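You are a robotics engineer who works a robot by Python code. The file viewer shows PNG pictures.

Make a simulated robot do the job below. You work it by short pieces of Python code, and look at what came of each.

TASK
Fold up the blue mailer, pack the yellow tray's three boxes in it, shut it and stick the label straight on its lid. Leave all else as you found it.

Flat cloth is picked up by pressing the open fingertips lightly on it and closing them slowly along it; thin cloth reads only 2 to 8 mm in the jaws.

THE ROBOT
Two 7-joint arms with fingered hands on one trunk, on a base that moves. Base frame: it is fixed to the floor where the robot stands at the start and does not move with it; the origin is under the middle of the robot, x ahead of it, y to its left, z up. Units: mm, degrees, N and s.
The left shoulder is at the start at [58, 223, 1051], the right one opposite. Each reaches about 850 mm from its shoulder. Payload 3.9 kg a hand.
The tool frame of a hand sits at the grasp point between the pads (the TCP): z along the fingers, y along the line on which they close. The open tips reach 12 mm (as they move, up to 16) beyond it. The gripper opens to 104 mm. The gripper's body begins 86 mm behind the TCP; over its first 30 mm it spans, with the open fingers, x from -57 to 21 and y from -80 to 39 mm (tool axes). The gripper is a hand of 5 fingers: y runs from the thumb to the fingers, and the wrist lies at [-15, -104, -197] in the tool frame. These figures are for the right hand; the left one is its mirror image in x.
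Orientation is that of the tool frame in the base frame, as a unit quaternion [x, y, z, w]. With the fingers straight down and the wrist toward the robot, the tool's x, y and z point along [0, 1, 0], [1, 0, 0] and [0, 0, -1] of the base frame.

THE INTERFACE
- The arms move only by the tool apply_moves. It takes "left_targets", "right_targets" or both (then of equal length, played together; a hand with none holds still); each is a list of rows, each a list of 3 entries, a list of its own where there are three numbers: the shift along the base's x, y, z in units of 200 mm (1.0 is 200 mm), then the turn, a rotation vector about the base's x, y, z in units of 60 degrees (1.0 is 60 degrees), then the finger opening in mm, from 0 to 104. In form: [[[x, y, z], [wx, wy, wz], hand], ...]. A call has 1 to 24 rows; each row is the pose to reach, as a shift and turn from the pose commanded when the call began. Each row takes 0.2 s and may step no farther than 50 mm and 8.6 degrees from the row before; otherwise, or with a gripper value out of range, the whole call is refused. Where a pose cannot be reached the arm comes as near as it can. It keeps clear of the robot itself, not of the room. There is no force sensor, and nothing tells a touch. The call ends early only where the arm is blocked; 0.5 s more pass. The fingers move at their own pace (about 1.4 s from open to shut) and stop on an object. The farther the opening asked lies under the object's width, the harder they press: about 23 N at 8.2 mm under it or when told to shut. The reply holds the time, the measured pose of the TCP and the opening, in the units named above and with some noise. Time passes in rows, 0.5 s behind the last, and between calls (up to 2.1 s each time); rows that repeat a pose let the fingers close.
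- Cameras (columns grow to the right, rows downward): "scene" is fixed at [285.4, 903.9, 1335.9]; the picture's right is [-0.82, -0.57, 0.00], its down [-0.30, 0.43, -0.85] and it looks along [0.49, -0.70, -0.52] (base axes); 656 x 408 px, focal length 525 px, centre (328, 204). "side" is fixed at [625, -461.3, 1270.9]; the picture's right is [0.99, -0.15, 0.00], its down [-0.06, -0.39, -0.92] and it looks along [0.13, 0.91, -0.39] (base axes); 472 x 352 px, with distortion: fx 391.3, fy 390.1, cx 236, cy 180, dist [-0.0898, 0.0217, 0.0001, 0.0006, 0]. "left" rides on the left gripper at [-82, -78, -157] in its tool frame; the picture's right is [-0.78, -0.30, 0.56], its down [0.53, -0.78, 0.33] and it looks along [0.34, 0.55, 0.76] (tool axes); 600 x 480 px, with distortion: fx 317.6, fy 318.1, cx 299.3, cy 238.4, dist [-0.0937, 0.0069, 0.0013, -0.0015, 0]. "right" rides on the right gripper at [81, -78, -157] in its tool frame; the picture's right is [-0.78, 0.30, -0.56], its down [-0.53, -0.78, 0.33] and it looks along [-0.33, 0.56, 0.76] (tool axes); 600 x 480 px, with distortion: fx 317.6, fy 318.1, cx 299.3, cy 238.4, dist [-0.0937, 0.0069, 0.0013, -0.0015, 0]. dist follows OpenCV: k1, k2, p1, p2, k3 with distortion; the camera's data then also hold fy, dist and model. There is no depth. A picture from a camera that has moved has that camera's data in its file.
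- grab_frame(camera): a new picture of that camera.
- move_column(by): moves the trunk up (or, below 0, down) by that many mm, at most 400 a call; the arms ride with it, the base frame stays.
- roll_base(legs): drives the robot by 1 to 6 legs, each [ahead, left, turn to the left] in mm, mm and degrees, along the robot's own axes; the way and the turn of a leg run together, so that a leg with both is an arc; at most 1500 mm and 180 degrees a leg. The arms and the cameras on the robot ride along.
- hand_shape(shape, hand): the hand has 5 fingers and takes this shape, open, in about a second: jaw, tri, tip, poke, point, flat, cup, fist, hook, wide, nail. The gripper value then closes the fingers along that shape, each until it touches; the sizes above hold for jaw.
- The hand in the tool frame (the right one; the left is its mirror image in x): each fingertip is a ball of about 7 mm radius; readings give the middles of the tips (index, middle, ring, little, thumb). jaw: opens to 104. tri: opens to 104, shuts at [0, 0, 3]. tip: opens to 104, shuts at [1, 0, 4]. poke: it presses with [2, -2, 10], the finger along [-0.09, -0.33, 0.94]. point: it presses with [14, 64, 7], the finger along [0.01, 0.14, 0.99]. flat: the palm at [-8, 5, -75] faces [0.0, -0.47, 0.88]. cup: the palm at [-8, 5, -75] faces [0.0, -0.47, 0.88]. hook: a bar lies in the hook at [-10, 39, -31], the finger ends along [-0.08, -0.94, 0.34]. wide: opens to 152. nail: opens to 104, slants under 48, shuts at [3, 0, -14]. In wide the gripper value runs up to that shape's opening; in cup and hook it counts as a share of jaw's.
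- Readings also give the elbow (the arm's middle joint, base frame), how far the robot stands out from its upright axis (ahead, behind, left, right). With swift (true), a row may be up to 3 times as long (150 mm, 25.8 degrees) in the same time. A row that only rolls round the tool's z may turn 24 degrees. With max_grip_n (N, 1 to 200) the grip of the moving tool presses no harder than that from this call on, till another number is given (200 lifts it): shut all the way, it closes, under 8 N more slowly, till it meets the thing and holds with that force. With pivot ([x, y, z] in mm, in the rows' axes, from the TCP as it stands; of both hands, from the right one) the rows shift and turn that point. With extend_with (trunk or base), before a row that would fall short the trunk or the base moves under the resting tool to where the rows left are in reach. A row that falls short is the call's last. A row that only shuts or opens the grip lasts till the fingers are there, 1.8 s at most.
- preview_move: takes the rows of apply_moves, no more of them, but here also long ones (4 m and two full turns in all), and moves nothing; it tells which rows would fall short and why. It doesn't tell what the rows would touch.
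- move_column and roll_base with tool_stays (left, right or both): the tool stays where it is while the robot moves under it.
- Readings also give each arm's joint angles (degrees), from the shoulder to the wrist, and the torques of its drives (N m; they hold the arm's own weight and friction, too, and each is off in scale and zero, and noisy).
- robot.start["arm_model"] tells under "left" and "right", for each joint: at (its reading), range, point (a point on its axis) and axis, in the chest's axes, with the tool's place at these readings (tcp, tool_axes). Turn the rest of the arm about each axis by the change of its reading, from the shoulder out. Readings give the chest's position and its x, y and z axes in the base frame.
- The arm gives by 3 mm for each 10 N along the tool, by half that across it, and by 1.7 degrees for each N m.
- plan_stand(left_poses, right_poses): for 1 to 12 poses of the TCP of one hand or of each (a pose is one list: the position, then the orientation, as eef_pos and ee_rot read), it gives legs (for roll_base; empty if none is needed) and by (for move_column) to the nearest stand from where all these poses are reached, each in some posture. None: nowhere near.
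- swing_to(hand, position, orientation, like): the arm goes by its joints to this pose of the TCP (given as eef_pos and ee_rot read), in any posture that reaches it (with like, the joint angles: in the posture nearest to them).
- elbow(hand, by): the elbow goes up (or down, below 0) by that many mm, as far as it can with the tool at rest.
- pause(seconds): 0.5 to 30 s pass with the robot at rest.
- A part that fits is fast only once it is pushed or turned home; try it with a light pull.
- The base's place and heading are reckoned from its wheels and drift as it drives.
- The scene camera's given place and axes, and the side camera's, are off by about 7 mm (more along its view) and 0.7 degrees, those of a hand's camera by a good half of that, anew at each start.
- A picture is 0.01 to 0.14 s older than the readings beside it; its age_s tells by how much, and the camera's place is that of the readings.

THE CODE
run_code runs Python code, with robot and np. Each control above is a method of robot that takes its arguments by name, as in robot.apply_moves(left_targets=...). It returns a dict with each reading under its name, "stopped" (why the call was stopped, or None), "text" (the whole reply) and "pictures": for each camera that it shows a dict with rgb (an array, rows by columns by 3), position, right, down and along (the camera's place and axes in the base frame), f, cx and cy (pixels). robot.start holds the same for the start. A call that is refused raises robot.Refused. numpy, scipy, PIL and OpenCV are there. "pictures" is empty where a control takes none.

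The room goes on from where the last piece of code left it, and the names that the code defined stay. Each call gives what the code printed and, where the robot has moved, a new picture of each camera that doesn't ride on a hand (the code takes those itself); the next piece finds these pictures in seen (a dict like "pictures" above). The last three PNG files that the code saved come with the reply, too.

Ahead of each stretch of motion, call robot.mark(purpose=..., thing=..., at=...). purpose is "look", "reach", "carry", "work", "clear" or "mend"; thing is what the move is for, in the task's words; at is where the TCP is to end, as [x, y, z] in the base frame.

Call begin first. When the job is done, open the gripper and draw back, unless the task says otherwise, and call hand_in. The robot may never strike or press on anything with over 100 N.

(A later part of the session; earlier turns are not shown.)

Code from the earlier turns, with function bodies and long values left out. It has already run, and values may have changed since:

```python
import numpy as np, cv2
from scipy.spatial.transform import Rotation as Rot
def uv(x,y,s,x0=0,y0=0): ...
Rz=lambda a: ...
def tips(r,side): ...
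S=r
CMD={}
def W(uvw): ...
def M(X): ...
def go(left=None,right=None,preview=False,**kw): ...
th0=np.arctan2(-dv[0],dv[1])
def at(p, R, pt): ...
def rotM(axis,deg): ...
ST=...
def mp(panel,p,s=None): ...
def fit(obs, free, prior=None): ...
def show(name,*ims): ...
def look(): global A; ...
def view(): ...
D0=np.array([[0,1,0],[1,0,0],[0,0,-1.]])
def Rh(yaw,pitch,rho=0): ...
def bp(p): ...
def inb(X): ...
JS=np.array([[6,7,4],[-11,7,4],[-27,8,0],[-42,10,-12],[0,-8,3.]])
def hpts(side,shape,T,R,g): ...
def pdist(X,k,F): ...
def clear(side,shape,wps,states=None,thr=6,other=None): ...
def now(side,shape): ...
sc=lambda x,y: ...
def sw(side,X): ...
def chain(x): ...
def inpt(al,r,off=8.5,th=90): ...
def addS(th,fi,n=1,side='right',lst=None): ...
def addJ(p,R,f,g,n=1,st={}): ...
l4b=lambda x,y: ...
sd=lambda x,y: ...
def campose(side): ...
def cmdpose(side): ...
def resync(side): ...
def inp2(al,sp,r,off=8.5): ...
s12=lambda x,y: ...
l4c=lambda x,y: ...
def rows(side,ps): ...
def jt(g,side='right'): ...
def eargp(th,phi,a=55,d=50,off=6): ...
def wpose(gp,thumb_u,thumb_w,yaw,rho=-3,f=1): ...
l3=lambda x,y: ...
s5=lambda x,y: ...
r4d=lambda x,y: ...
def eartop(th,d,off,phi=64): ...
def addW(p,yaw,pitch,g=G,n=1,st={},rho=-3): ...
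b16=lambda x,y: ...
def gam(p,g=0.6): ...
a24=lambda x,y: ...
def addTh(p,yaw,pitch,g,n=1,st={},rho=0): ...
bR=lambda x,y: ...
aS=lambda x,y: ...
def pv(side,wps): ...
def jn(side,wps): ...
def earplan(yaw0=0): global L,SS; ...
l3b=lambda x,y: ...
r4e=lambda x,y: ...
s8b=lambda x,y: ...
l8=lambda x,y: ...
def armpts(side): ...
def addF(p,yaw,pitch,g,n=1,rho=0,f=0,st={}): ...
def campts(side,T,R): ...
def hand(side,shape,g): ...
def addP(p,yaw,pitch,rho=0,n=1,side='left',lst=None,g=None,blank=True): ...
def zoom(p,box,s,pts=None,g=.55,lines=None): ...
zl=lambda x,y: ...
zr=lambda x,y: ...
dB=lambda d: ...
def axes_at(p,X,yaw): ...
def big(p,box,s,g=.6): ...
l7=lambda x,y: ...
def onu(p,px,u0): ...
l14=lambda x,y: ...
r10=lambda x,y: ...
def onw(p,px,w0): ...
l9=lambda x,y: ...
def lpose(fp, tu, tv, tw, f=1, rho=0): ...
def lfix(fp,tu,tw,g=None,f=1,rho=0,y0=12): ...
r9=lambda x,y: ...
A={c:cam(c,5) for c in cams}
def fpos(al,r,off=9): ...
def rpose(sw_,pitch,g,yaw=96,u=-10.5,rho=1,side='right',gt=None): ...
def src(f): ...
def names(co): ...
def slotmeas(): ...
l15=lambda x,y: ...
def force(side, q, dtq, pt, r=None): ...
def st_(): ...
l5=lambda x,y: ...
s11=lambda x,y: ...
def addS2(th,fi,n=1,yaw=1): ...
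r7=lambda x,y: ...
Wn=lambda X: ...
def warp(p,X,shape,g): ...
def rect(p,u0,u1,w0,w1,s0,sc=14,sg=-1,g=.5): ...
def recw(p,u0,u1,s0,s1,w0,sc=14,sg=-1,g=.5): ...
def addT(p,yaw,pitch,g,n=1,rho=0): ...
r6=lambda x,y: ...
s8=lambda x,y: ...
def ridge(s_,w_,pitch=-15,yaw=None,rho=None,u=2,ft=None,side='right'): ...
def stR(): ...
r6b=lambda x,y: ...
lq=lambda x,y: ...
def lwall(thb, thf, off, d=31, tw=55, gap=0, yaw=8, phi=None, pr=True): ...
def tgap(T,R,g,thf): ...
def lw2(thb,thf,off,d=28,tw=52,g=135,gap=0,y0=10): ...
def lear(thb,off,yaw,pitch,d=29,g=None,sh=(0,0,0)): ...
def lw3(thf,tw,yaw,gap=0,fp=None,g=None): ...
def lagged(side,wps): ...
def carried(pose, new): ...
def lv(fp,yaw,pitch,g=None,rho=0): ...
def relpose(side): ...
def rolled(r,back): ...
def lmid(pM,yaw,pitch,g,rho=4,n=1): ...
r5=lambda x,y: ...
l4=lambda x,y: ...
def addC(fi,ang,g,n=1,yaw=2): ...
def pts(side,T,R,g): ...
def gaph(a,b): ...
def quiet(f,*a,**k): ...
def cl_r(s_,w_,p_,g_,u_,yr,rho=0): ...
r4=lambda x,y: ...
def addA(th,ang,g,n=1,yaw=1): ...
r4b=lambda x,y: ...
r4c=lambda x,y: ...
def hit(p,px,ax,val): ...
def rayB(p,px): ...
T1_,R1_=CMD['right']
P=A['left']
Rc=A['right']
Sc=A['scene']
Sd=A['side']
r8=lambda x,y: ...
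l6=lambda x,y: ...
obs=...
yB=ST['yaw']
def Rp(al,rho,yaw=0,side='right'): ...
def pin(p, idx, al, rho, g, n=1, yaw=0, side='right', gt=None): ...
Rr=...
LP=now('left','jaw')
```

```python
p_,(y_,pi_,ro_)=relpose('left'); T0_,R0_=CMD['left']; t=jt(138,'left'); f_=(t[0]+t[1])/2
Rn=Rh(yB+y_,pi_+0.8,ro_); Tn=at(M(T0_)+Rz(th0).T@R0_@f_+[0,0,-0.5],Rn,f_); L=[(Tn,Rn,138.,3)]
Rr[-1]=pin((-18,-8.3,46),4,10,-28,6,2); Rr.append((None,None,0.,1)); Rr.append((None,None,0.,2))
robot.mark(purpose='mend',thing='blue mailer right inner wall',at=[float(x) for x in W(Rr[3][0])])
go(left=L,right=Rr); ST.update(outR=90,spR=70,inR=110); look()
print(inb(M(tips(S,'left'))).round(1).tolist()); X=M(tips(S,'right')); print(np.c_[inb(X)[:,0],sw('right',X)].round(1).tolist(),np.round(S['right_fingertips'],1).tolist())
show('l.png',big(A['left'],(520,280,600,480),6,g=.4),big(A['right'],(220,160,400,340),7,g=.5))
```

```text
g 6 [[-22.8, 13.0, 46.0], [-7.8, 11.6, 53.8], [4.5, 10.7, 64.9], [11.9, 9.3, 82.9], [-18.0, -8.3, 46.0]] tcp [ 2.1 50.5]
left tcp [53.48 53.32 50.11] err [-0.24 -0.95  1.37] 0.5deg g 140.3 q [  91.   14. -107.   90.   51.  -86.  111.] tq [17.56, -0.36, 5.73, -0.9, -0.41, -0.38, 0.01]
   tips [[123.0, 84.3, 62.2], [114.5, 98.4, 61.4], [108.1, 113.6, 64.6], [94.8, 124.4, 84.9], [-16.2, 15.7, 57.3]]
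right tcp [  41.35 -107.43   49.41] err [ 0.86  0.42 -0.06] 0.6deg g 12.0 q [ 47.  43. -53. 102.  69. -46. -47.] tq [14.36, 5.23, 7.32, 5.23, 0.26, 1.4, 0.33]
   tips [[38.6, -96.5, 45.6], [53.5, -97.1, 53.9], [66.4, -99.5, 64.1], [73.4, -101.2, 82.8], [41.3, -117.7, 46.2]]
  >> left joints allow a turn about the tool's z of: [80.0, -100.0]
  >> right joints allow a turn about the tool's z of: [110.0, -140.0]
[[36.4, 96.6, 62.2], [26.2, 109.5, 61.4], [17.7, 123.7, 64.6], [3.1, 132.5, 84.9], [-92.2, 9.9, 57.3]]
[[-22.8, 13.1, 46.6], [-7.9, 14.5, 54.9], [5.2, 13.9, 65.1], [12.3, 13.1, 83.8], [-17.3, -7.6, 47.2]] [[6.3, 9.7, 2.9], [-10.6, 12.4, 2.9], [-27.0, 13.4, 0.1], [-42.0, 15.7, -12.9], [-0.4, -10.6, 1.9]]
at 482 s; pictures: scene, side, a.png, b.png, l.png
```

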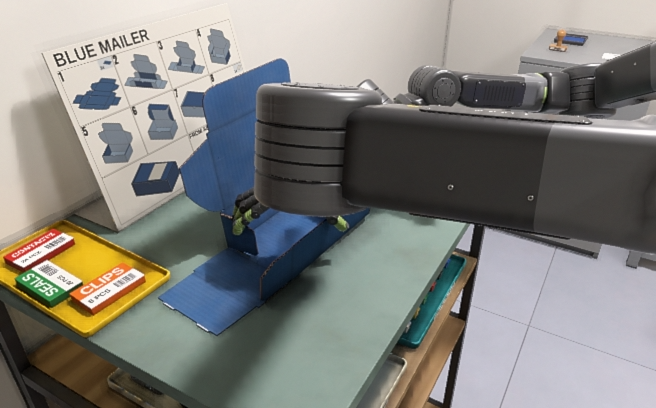

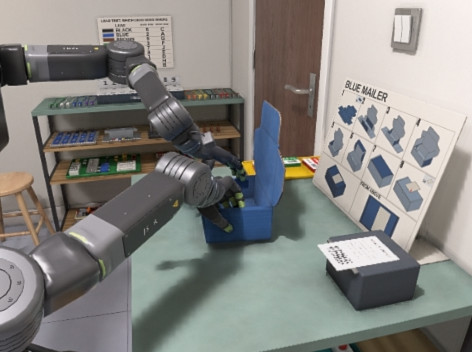

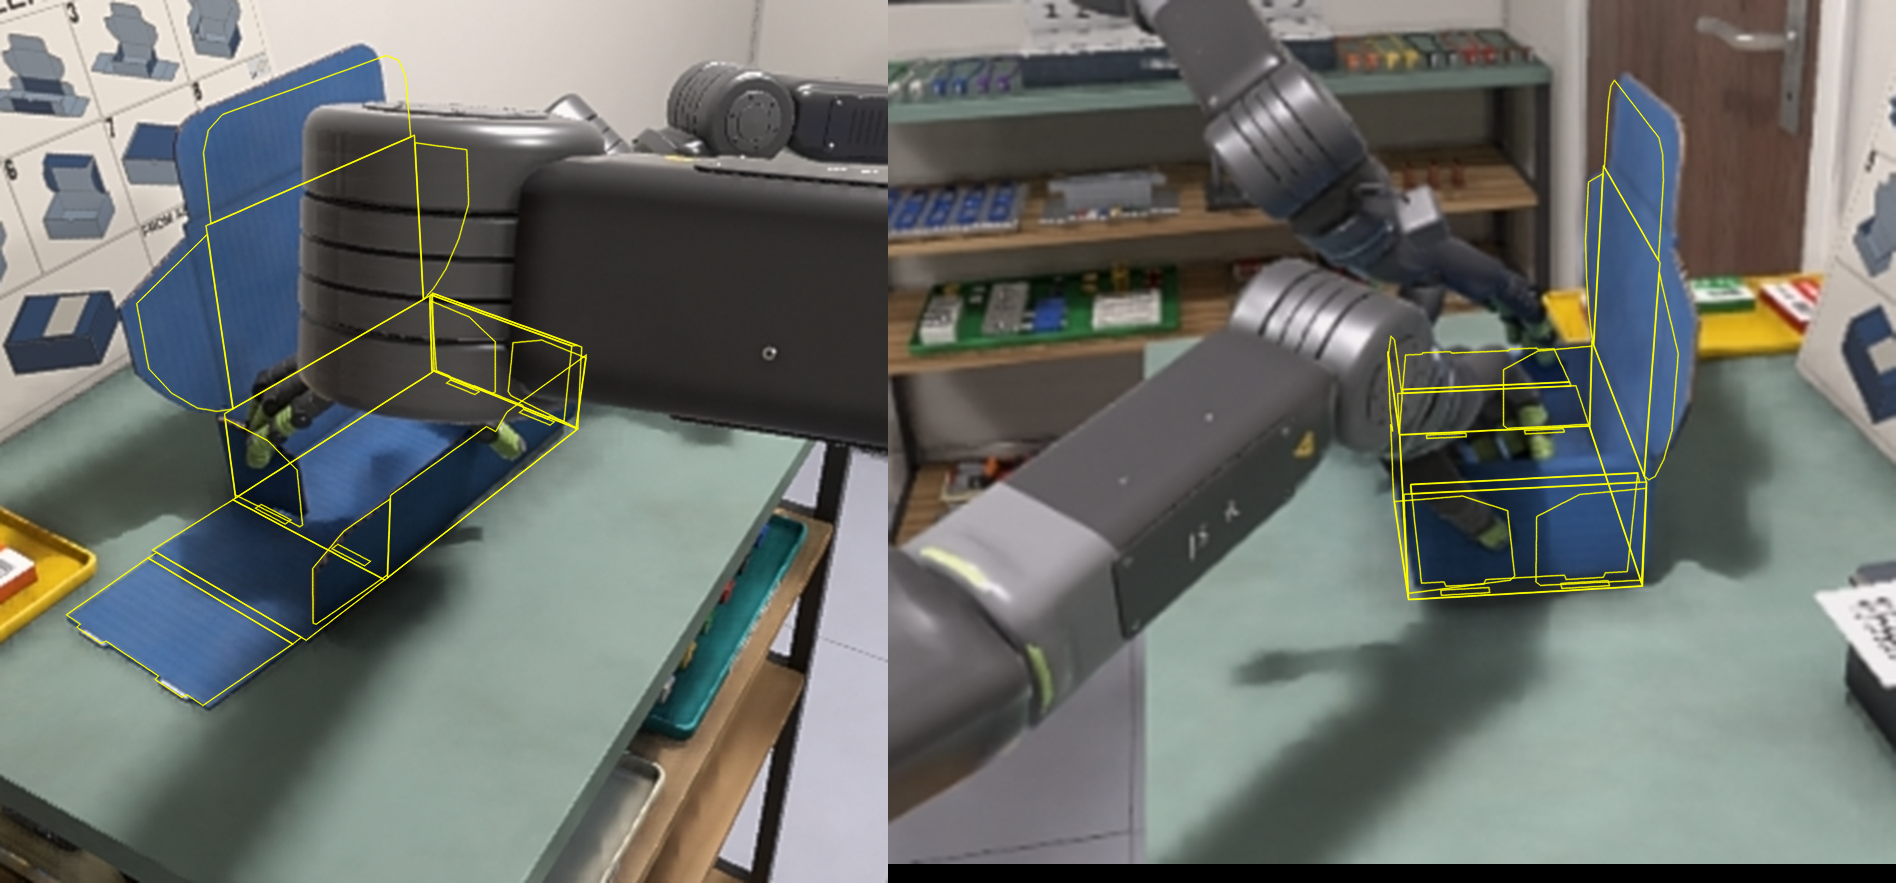

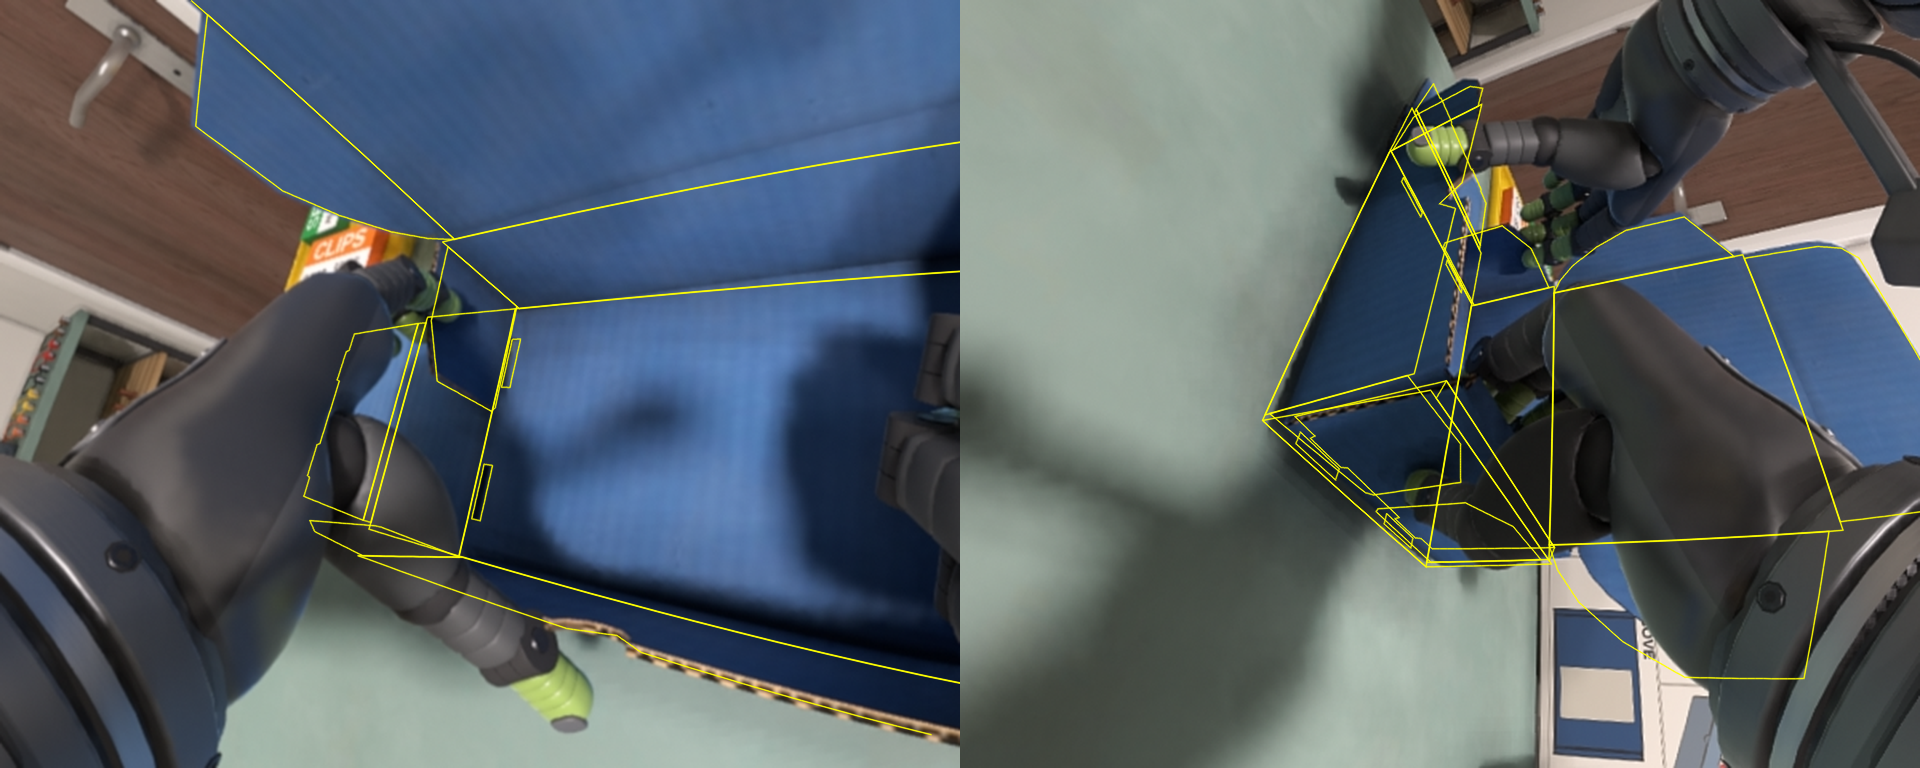

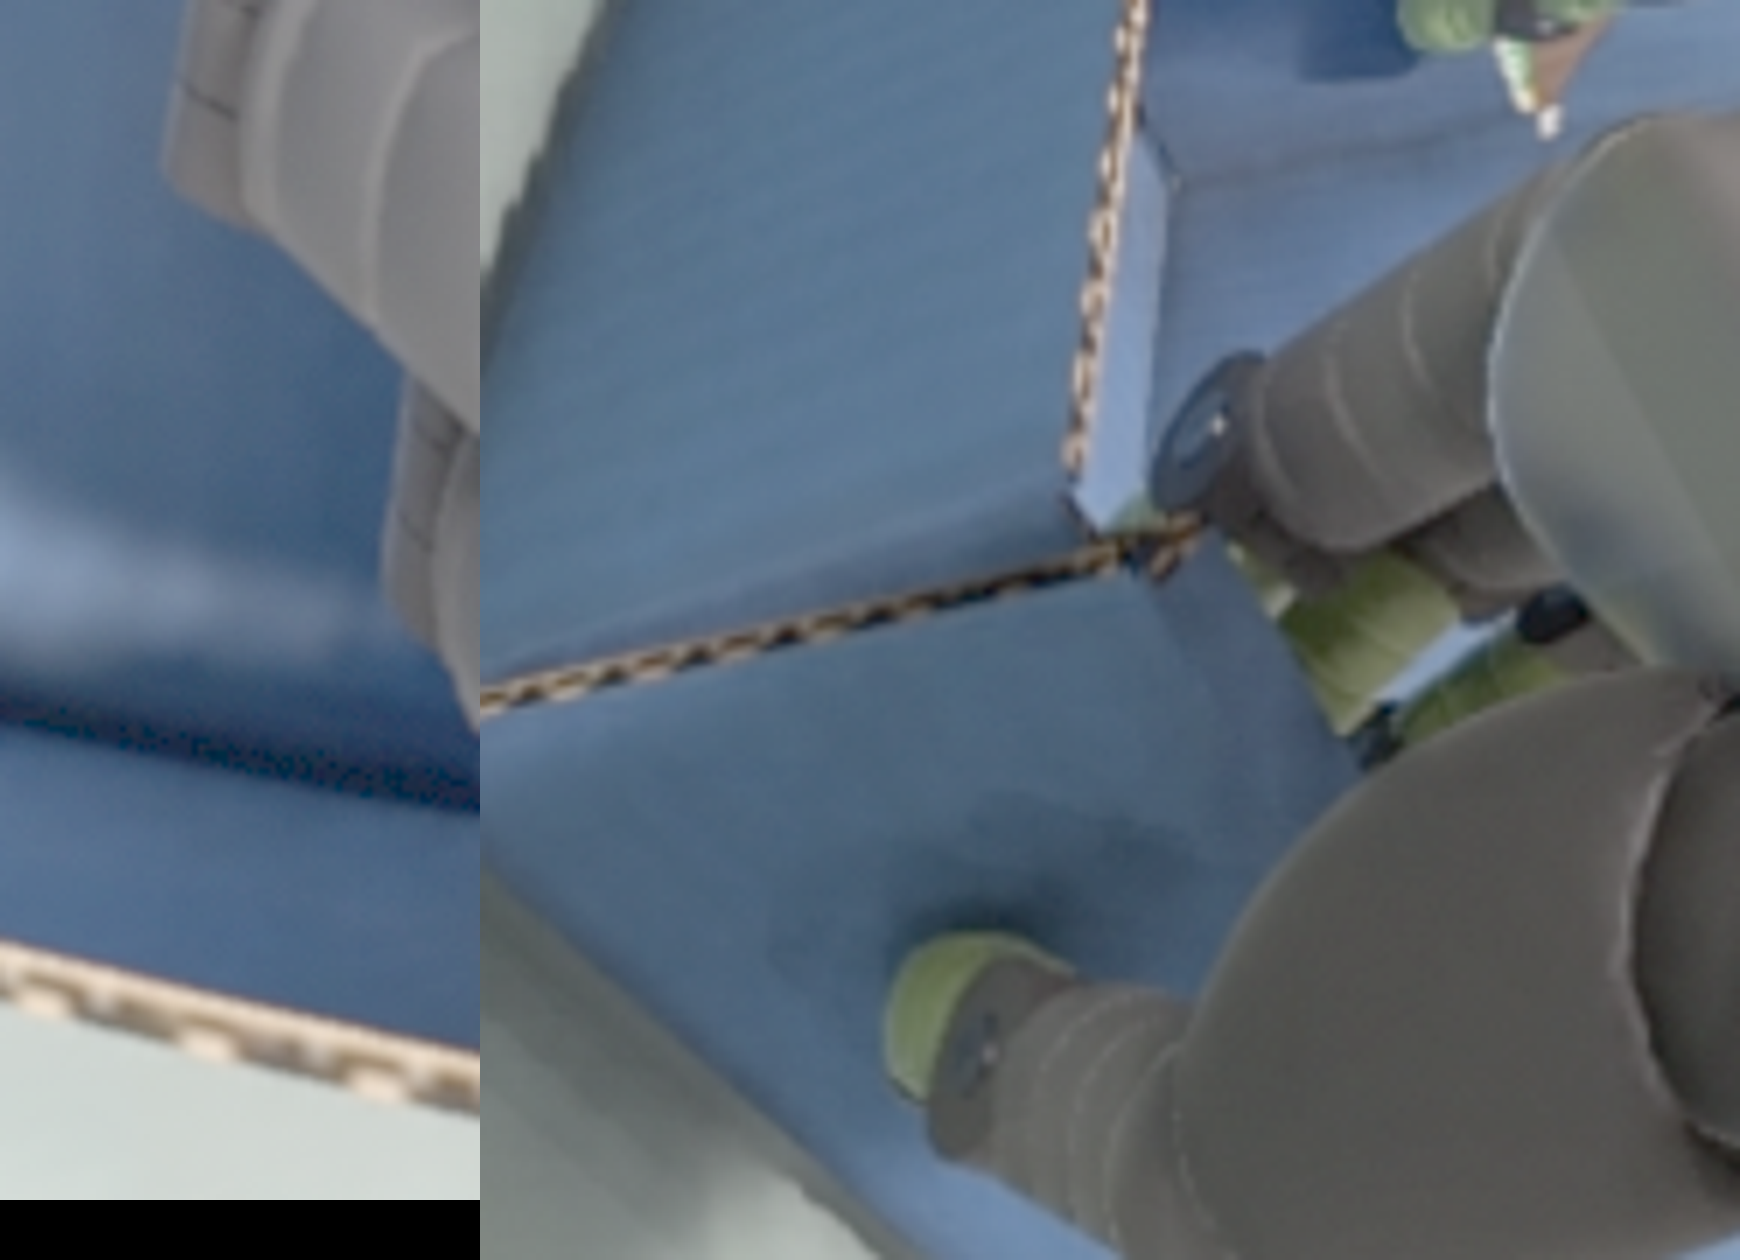

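```python
p_,(y_,pi_,ro_)=relpose('left'); T0_,R0_=CMD['left']; t=jt(138,'left'); f_=(t[0]+t[1])/2
Rn=Rh(yB+y_,pi_+0.9,ro_); Tn=at(M(T0_)+Rz(th0).T@R0_@f_,Rn,f_); L=[(Tn,Rn,138.,3)]
Rr=[pin((-18,-9.5,47),4,22,-28,17,2),pin((-18,-10.5,47),4,34,-28,30,2),pin((-18,-10.5,49),4,15,-28,27,4)]
clear('right','jaw',Rr,None,thr=4,other=now('left','jaw')[:2])
robot.mark(purpose='mend',thing='blue mailer right inner wall',at=[float(x) for x in W(Rr[-1][0])])
go(left=L,right=Rr); ST.update(outR=88,spR=50,inR=95); look()
print(inb(M(tips(S,'left'))).round(1).tolist()); X=M(tips(S,'right')); print(np.c_[inb(X)[:,0],sw('right',X)].round(1).tolist(),np.round(S['right_fingertips'],1).tolist())
show('l.png',big(A['side'],(180,170,290,260),8,g=.5),big(A['right'],(170,160,400,380),5,g=.5))
```

```text
g 17 [[-22.8, 21.6, 55.6], [-7.7, 18.6, 62.8], [4.7, 15.4, 73.5], [11.7, 9.5, 91.2], [-18.0, -9.5, 47.0]] tcp [ 4.9 55.5]
g 30 [[-22.8, 28.9, 69.1], [-7.7, 24.6, 75.5], [4.8, 19.1, 85.3], [11.5, 8.7, 101.7], [-18.0, -10.5, 47.0]] tcp [ 7.2 61.8]
g 27 [[-22.8, 31.0, 56.3], [-7.7, 29.0, 63.8], [4.8, 27.1, 74.8], [11.5, 22.8, 93.6], [-18.0, -10.5, 49.0]] tcp [ 9.6 56.9]
0 wp 0 {'earRF': (-0.9, 't2'), 'outR': (-3.4, 't2'), 'spR': (-1.4, 'r2'), 'inR': (-6.5, 'r2')}
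1 wp 0 {'earRF': (1.3, 't2'), 'outR': (-1.2, 't2'), 'spR': (-0.5, 'r2'), 'inR': (-2.6, 'r2')}
2 wp 1 {'earRF': (2.8, 't2'), 'outR': (0.3, 't2'), 'spR': (2.1, 'r2'), 'inR': (1.1, 'r2')}
3 wp 1 {'earRF': (3.4, 't2'), 'outR': (0.9, 't2')}
4 wp 2 {'earRF': (3.6, 't2'), 'outR': (1.1, 't2')}
5 wp 2 {'earRF': (3.8, 't2'), 'outR': (1.3, 't2')}
6 wp 2 {'earRF': (3.7, 't2'), 'outR': (1.2, 't2')}
7 wp 2 {'earRF': (3.5, 't2'), 'outR': (1.0, 't2')}
left tcp [52.55 55.41 47.51] err [-1.3   1.03 -0.06] 0.5deg g 137.7 q [  91.   14. -107.   90.   50.  -87.  112.] tq [19.28, -0.83, 6.55, -0.11, -0.57, -0.15, -0.15]
   tips [[121.2, 87.4, 59.1], [113.0, 101.0, 60.0], [106.4, 116.1, 63.2], [92.6, 126.6, 83.3], [-14.6, 18.4, 51.9]]
right tcp [  42.84 -100.53   55.31] err [ 1.24 -0.16 -0.59] 0.2deg g 30.4 q [ 46.  44. -52. 102.  74. -41. -50.] tq [12.73, 5.08, 5.97, 5.2, 0.31, 0.87, 0.13]
   tips [[43.3, -74.9, 54.9], [56.4, -83.2, 63.5], [69.0, -90.4, 72.3], [75.7, -93.1, 89.6], [40.8, -117.3, 48.0]]
  >> left joints allow a turn about the tool's z of: [80.0, -100.0]
  >> right joints allow a turn about the tool's z of: [100.0, -140.0]
[[34.3, 99.4, 59.1], [24.3, 111.8, 60.0], [15.7, 125.9, 63.2], [0.7, 134.5, 83.3], [-91.0, 12.7, 51.9]]
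[[-21.0, 35.1, 55.9], [-7.0, 28.7, 64.5], [6.5, 23.2, 73.3], [13.5, 21.4, 90.6], [-17.8, -7.2, 49.0]] [[5.9, 24.5, 4.8], [-11.2, 20.5, 2.5], [-27.7, 17.5, 0.0], [-41.9, 20.2, -11.9], [1.1, -18.2, 2.5]]
at 484 s; pictures: scene, side, a.png, b.png
```

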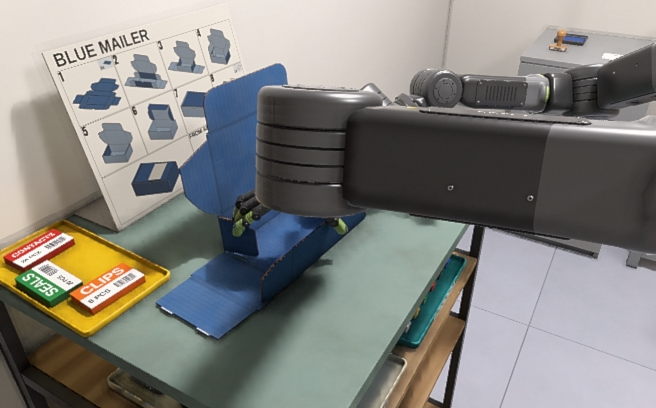

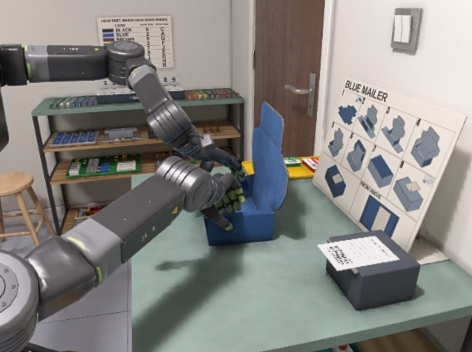

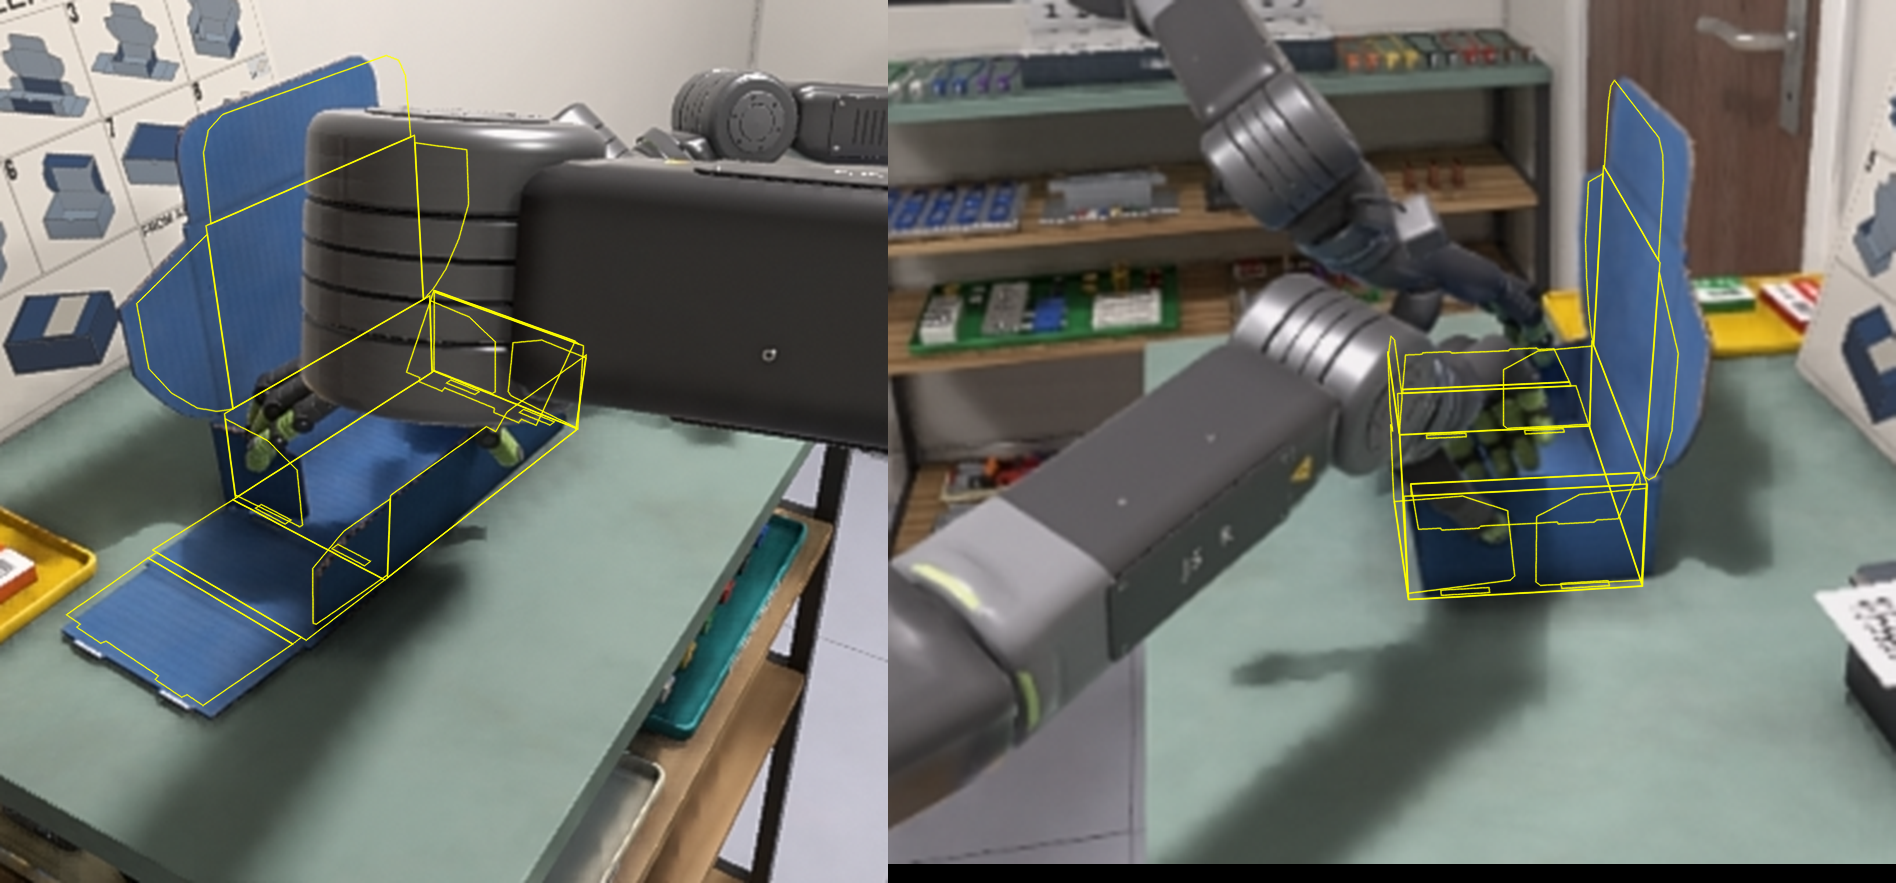

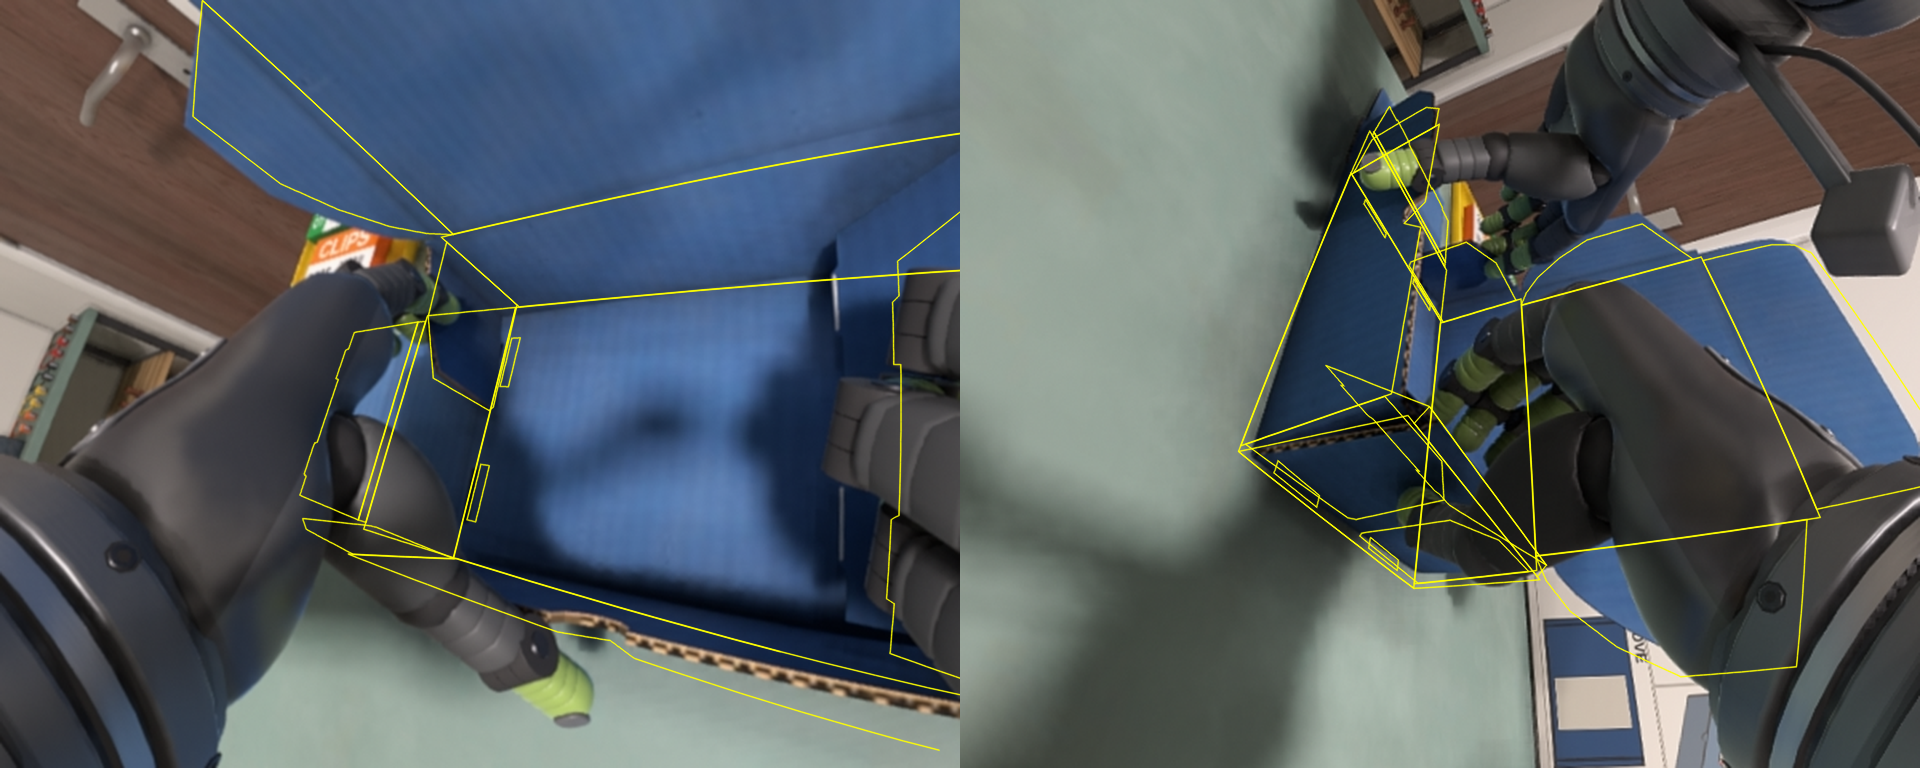

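```python
show('l.png',big(A['side'],(190,180,290,260),8,g=.5),big(A['right'],(160,200,360,380),5,g=.5))
```

```text
at 484 s; pictures: l.png
```

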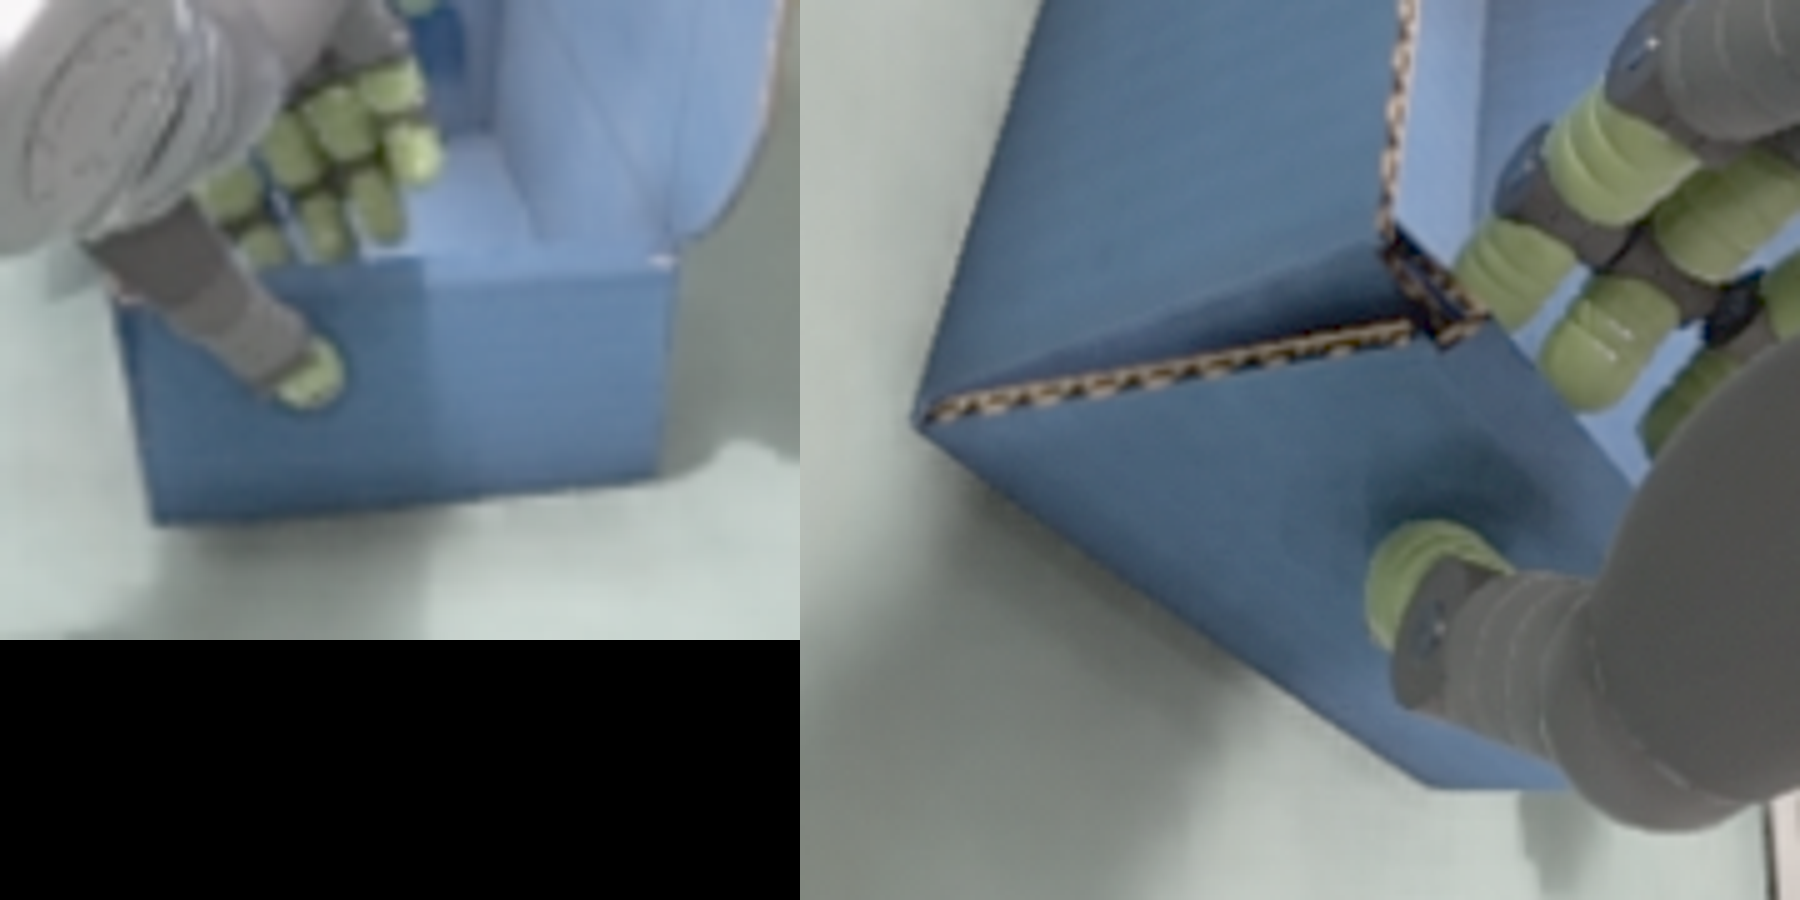

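```python
P=A['left']; Rc=A['right']; Sc=A['scene']; Sd=A['side']; r5=lambda x,y:np.array(uv(x-800,y,5,160,200)); s8=lambda x,y:np.array(uv(x,y,8,190,180))
obs=[(P,b16(184,126),'dustL',(236,155.3)),(P,b16(627,627),'front',(-134,-11,-1)),(P,b16(846,620),'inR',(-60,-248,-2)),(P,b16(836,238),'inR',(60,-248,-2)),
(Rc,r5(1384,245),'front',(-134,-104.5,-1.5)),(Rc,r5(915,424),'outR',(-68,-107,-2)),(Rc,r5(1430,788),'outR',(68,-107,-2)),(Rc,r5(1414,332),'outR',(-68,-176,-1.5)),(Rc,bR(1642,214),'dustL',(236,155.3)),(Sc,a24(61,635),'inL',(60,248)),(Sc,a24(213,718),'inL',(-60,248)),(Sc,a24(120,315),'dustL',(236,155.3)),(Sd,aS(1622,80),'tuck',(326,73)),(Sd,s8(153,524),'outR',(-68,-107,-2)),(Sd,s8(660,478),'outR',(68,-107,-2)),(Sd,s8(678,268),'outR',(68,-176,-2))]
ST.update(outR=82,w=1,roll=-.5,back=88,spR=50,inR=90)
fit(obs,['u','v','w','roll','yaw','front','back','outR','inR']); yB=ST['yaw']
print(chain((ST['outR'],ST['spR'],ST['inR'])).round(1)); print(inb(M(tips(S,'left'))).round(1).tolist()); X=M(tips(S,'right')); print(np.c_[inb(X)[:,0],sw('right',X)].round(1).tolist(),relpose('left')); view()
print([mp('base',c).round(1) for c in((-68,-107),(68,-107),(68,107),(-68,107))])
```

```text
{'u': 77.7, 'v': 2.5, 'w': -1.6, 'roll': 0.4, 'yaw': -4.6, 'front': 88.0, 'back': 87.5, 'outR': 86.2, 'inR': 89.5} res [[-0.7, 0.6], [-3.2, 0.6], [-0.8, 0.2], [0.2, 3.7], [0.3, 2.8], [-0.4, 0.6], [0.6, 1.1], [1.2, 2.1], [-2.7, 1.2], [-0.4, -0.8], [-2.0, 0.8], [-0.3, -1.3], [0.4, -0.6], [-0.5, 0.7], [-0.1, 0.9], [-0.5, -0.2]]
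[[ 0.   0. ]
 [-4.6 68.8]
 [ 0.5 73.7]
 [46.6 26.4]]
[[36.6, 88.6, 60.0], [27.3, 101.5, 60.8], [19.5, 116.1, 63.9], [4.9, 125.6, 84.0], [-93.2, 8.8, 53.5]]
[[-28.0, 27.5, 58.0], [-14.3, 20.4, 66.7], [-1.2, 14.3, 75.6], [5.7, 12.3, 92.8], [-27.2, -15.0, 51.5]] (array([-27.9,  50.2,  48.8]), (np.float64(33.1), np.float64(3.4), np.float64(1.5)))
[array([  1.3, -98.7,  -2.4]), array([ 136.8, -109.7,   -2.4]), array([154.1, 103.6,  -0.8]), array([ 18.5, 114.6,  -0.8])]
at 484 s; pictures: a.png, b.png
```

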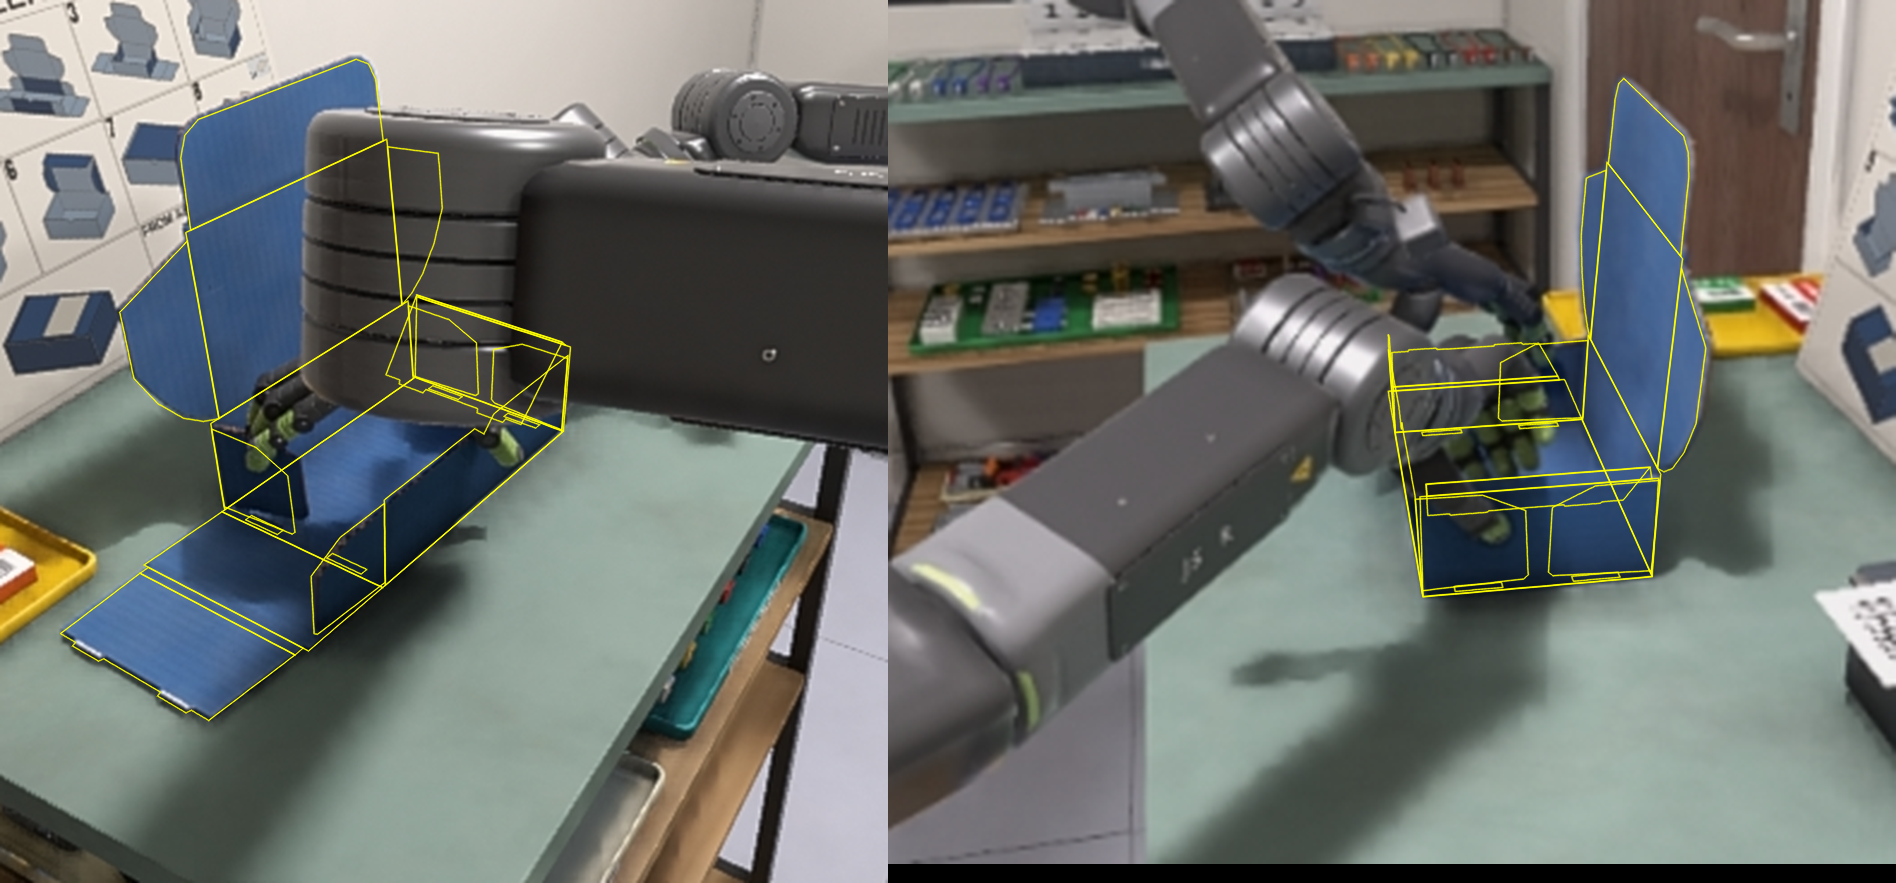

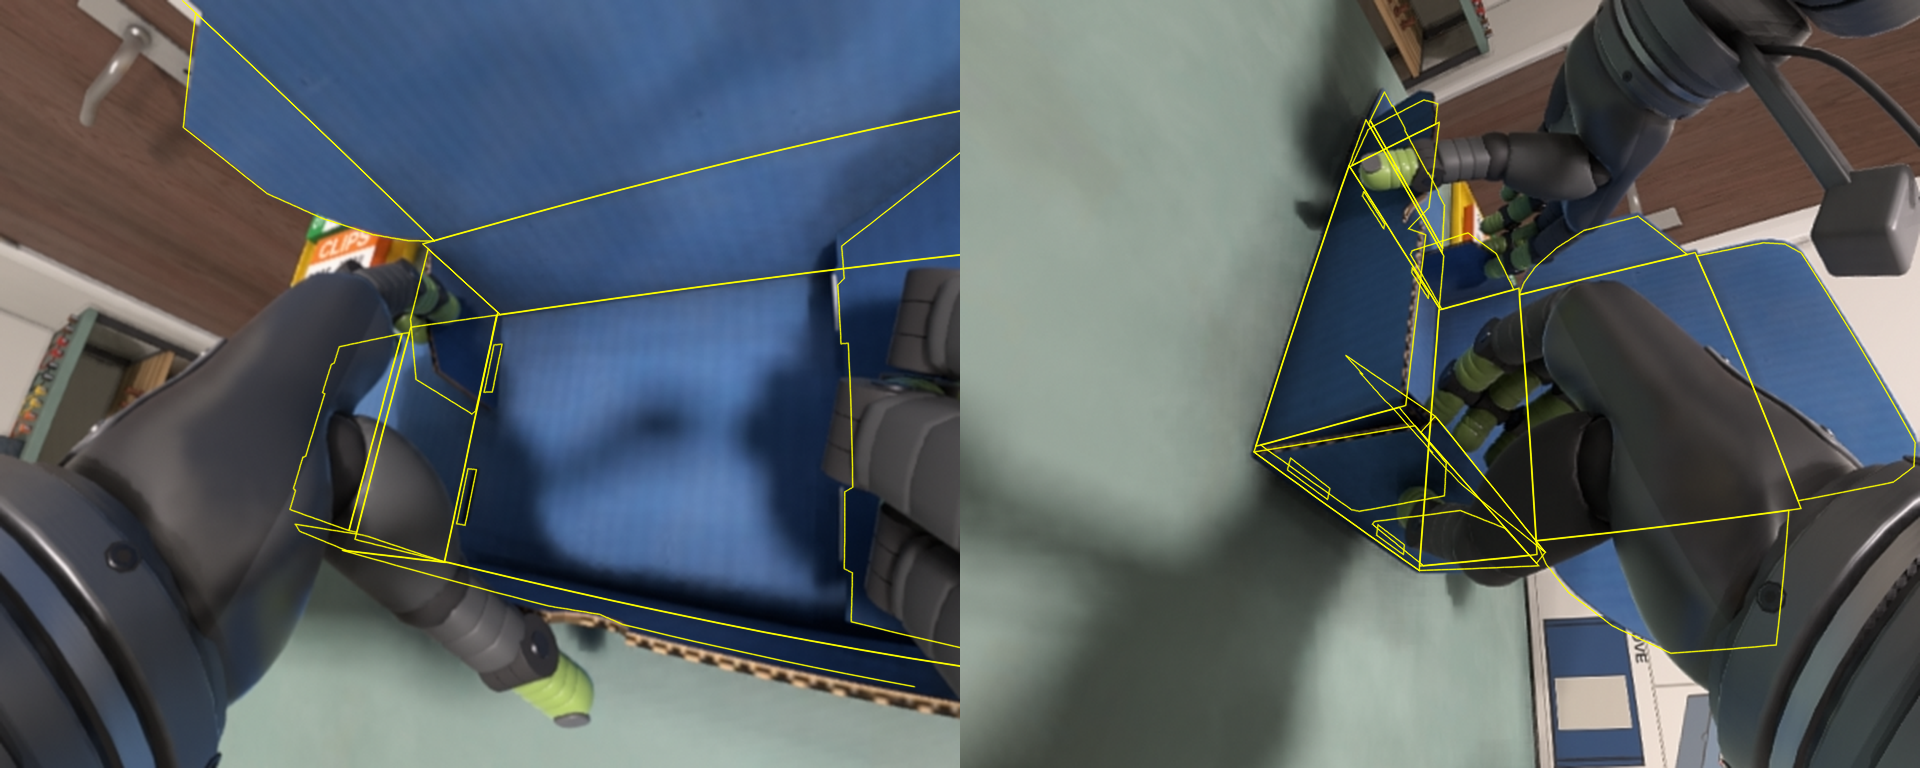

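```python
ST.update(w=0,roll=0); ST['v']-=1
Rr=[pin((-27,-13,48),4,13,-28,17,2,yaw=-2),pin((-27,-9.3,47.3),4,11,-28,6,3,yaw=-1),(None,None,0.,1),(None,None,0.,1)]
robot.mark(purpose='work',thing='blue mailer right inner wall',at=[float(x) for x in W(Rr[1][0])])
go(right=Rr); ST.update(outR=90,spR=70,inR=110); look()
print(inb(M(tips(S,'left'))).round(1).tolist()); X=M(tips(S,'right')); print(np.c_[inb(X)[:,0],sw('right',X)].round(1).tolist(),np.round(S['right_fingertips'],1).tolist())
show('l.png',big(A['side'],(190,180,290,260),8,g=.5),big(A['right'],(160,200,360,380),5,g=.5))
```

```text
g 17 [[-30.7, 19.2, 51.6], [-15.6, 16.9, 59.1], [-3.2, 14.9, 70.1], [3.9, 11.6, 88.5], [-27.0, -13.0, 48.0]] tcp [ 2.5 54.2]
g 6 [[-31.5, 12.1, 47.7], [-16.4, 10.3, 55.4], [-4.1, 9.0, 66.4], [3.3, 7.1, 84.4], [-27.0, -9.3, 47.3]] tcp [ 1. 52.]
left tcp [52.66 55.5  47.41] err [-1.19  1.12 -0.16] 0.5deg g 137.8 q [  91.   14. -107.   90.   50.  -87.  112.] tq [19.07, -0.51, 6.77, -0.17, -0.52, -0.08, -0.24]
   tips [[120.9, 86.5, 59.1], [113.1, 101.1, 59.9], [106.5, 116.2, 63.1], [92.8, 126.7, 83.2], [-14.5, 18.5, 51.8]]
right tcp [  40.57 -101.24   50.41] err [-0.48  0.65 -0.54] 0.4deg g 15.1 q [ 48.  43. -54. 101.  74. -45. -51.] tq [13.76, 4.0, 5.47, 4.01, 0.27, 0.96, 0.25]
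   tips [[38.0, -85.8, 48.0], [53.7, -89.3, 55.4], [65.7, -92.3, 64.2], [72.3, -97.4, 82.7], [38.9, -107.6, 47.5]]
  >> right joints allow a turn about the tool's z of: [110.0, -140.0]
[[36.2, 88.3, 59.1], [27.3, 102.1, 59.9], [19.5, 116.7, 63.1], [4.9, 126.1, 83.2], [-93.2, 9.5, 51.8]]
[[-32.6, 16.8, 49.0], [-16.6, 14.6, 56.4], [-4.4, 12.6, 65.2], [2.6, 8.0, 83.7], [-29.9, -4.8, 48.5]] [[6.0, 14.4, 2.6], [-11.7, 13.9, 3.3], [-26.7, 13.7, 1.1], [-41.8, 12.7, -12.5], [1.7, -6.9, 1.0]]
at 486 s; pictures: scene, side, a.png, b.png, l.png
```

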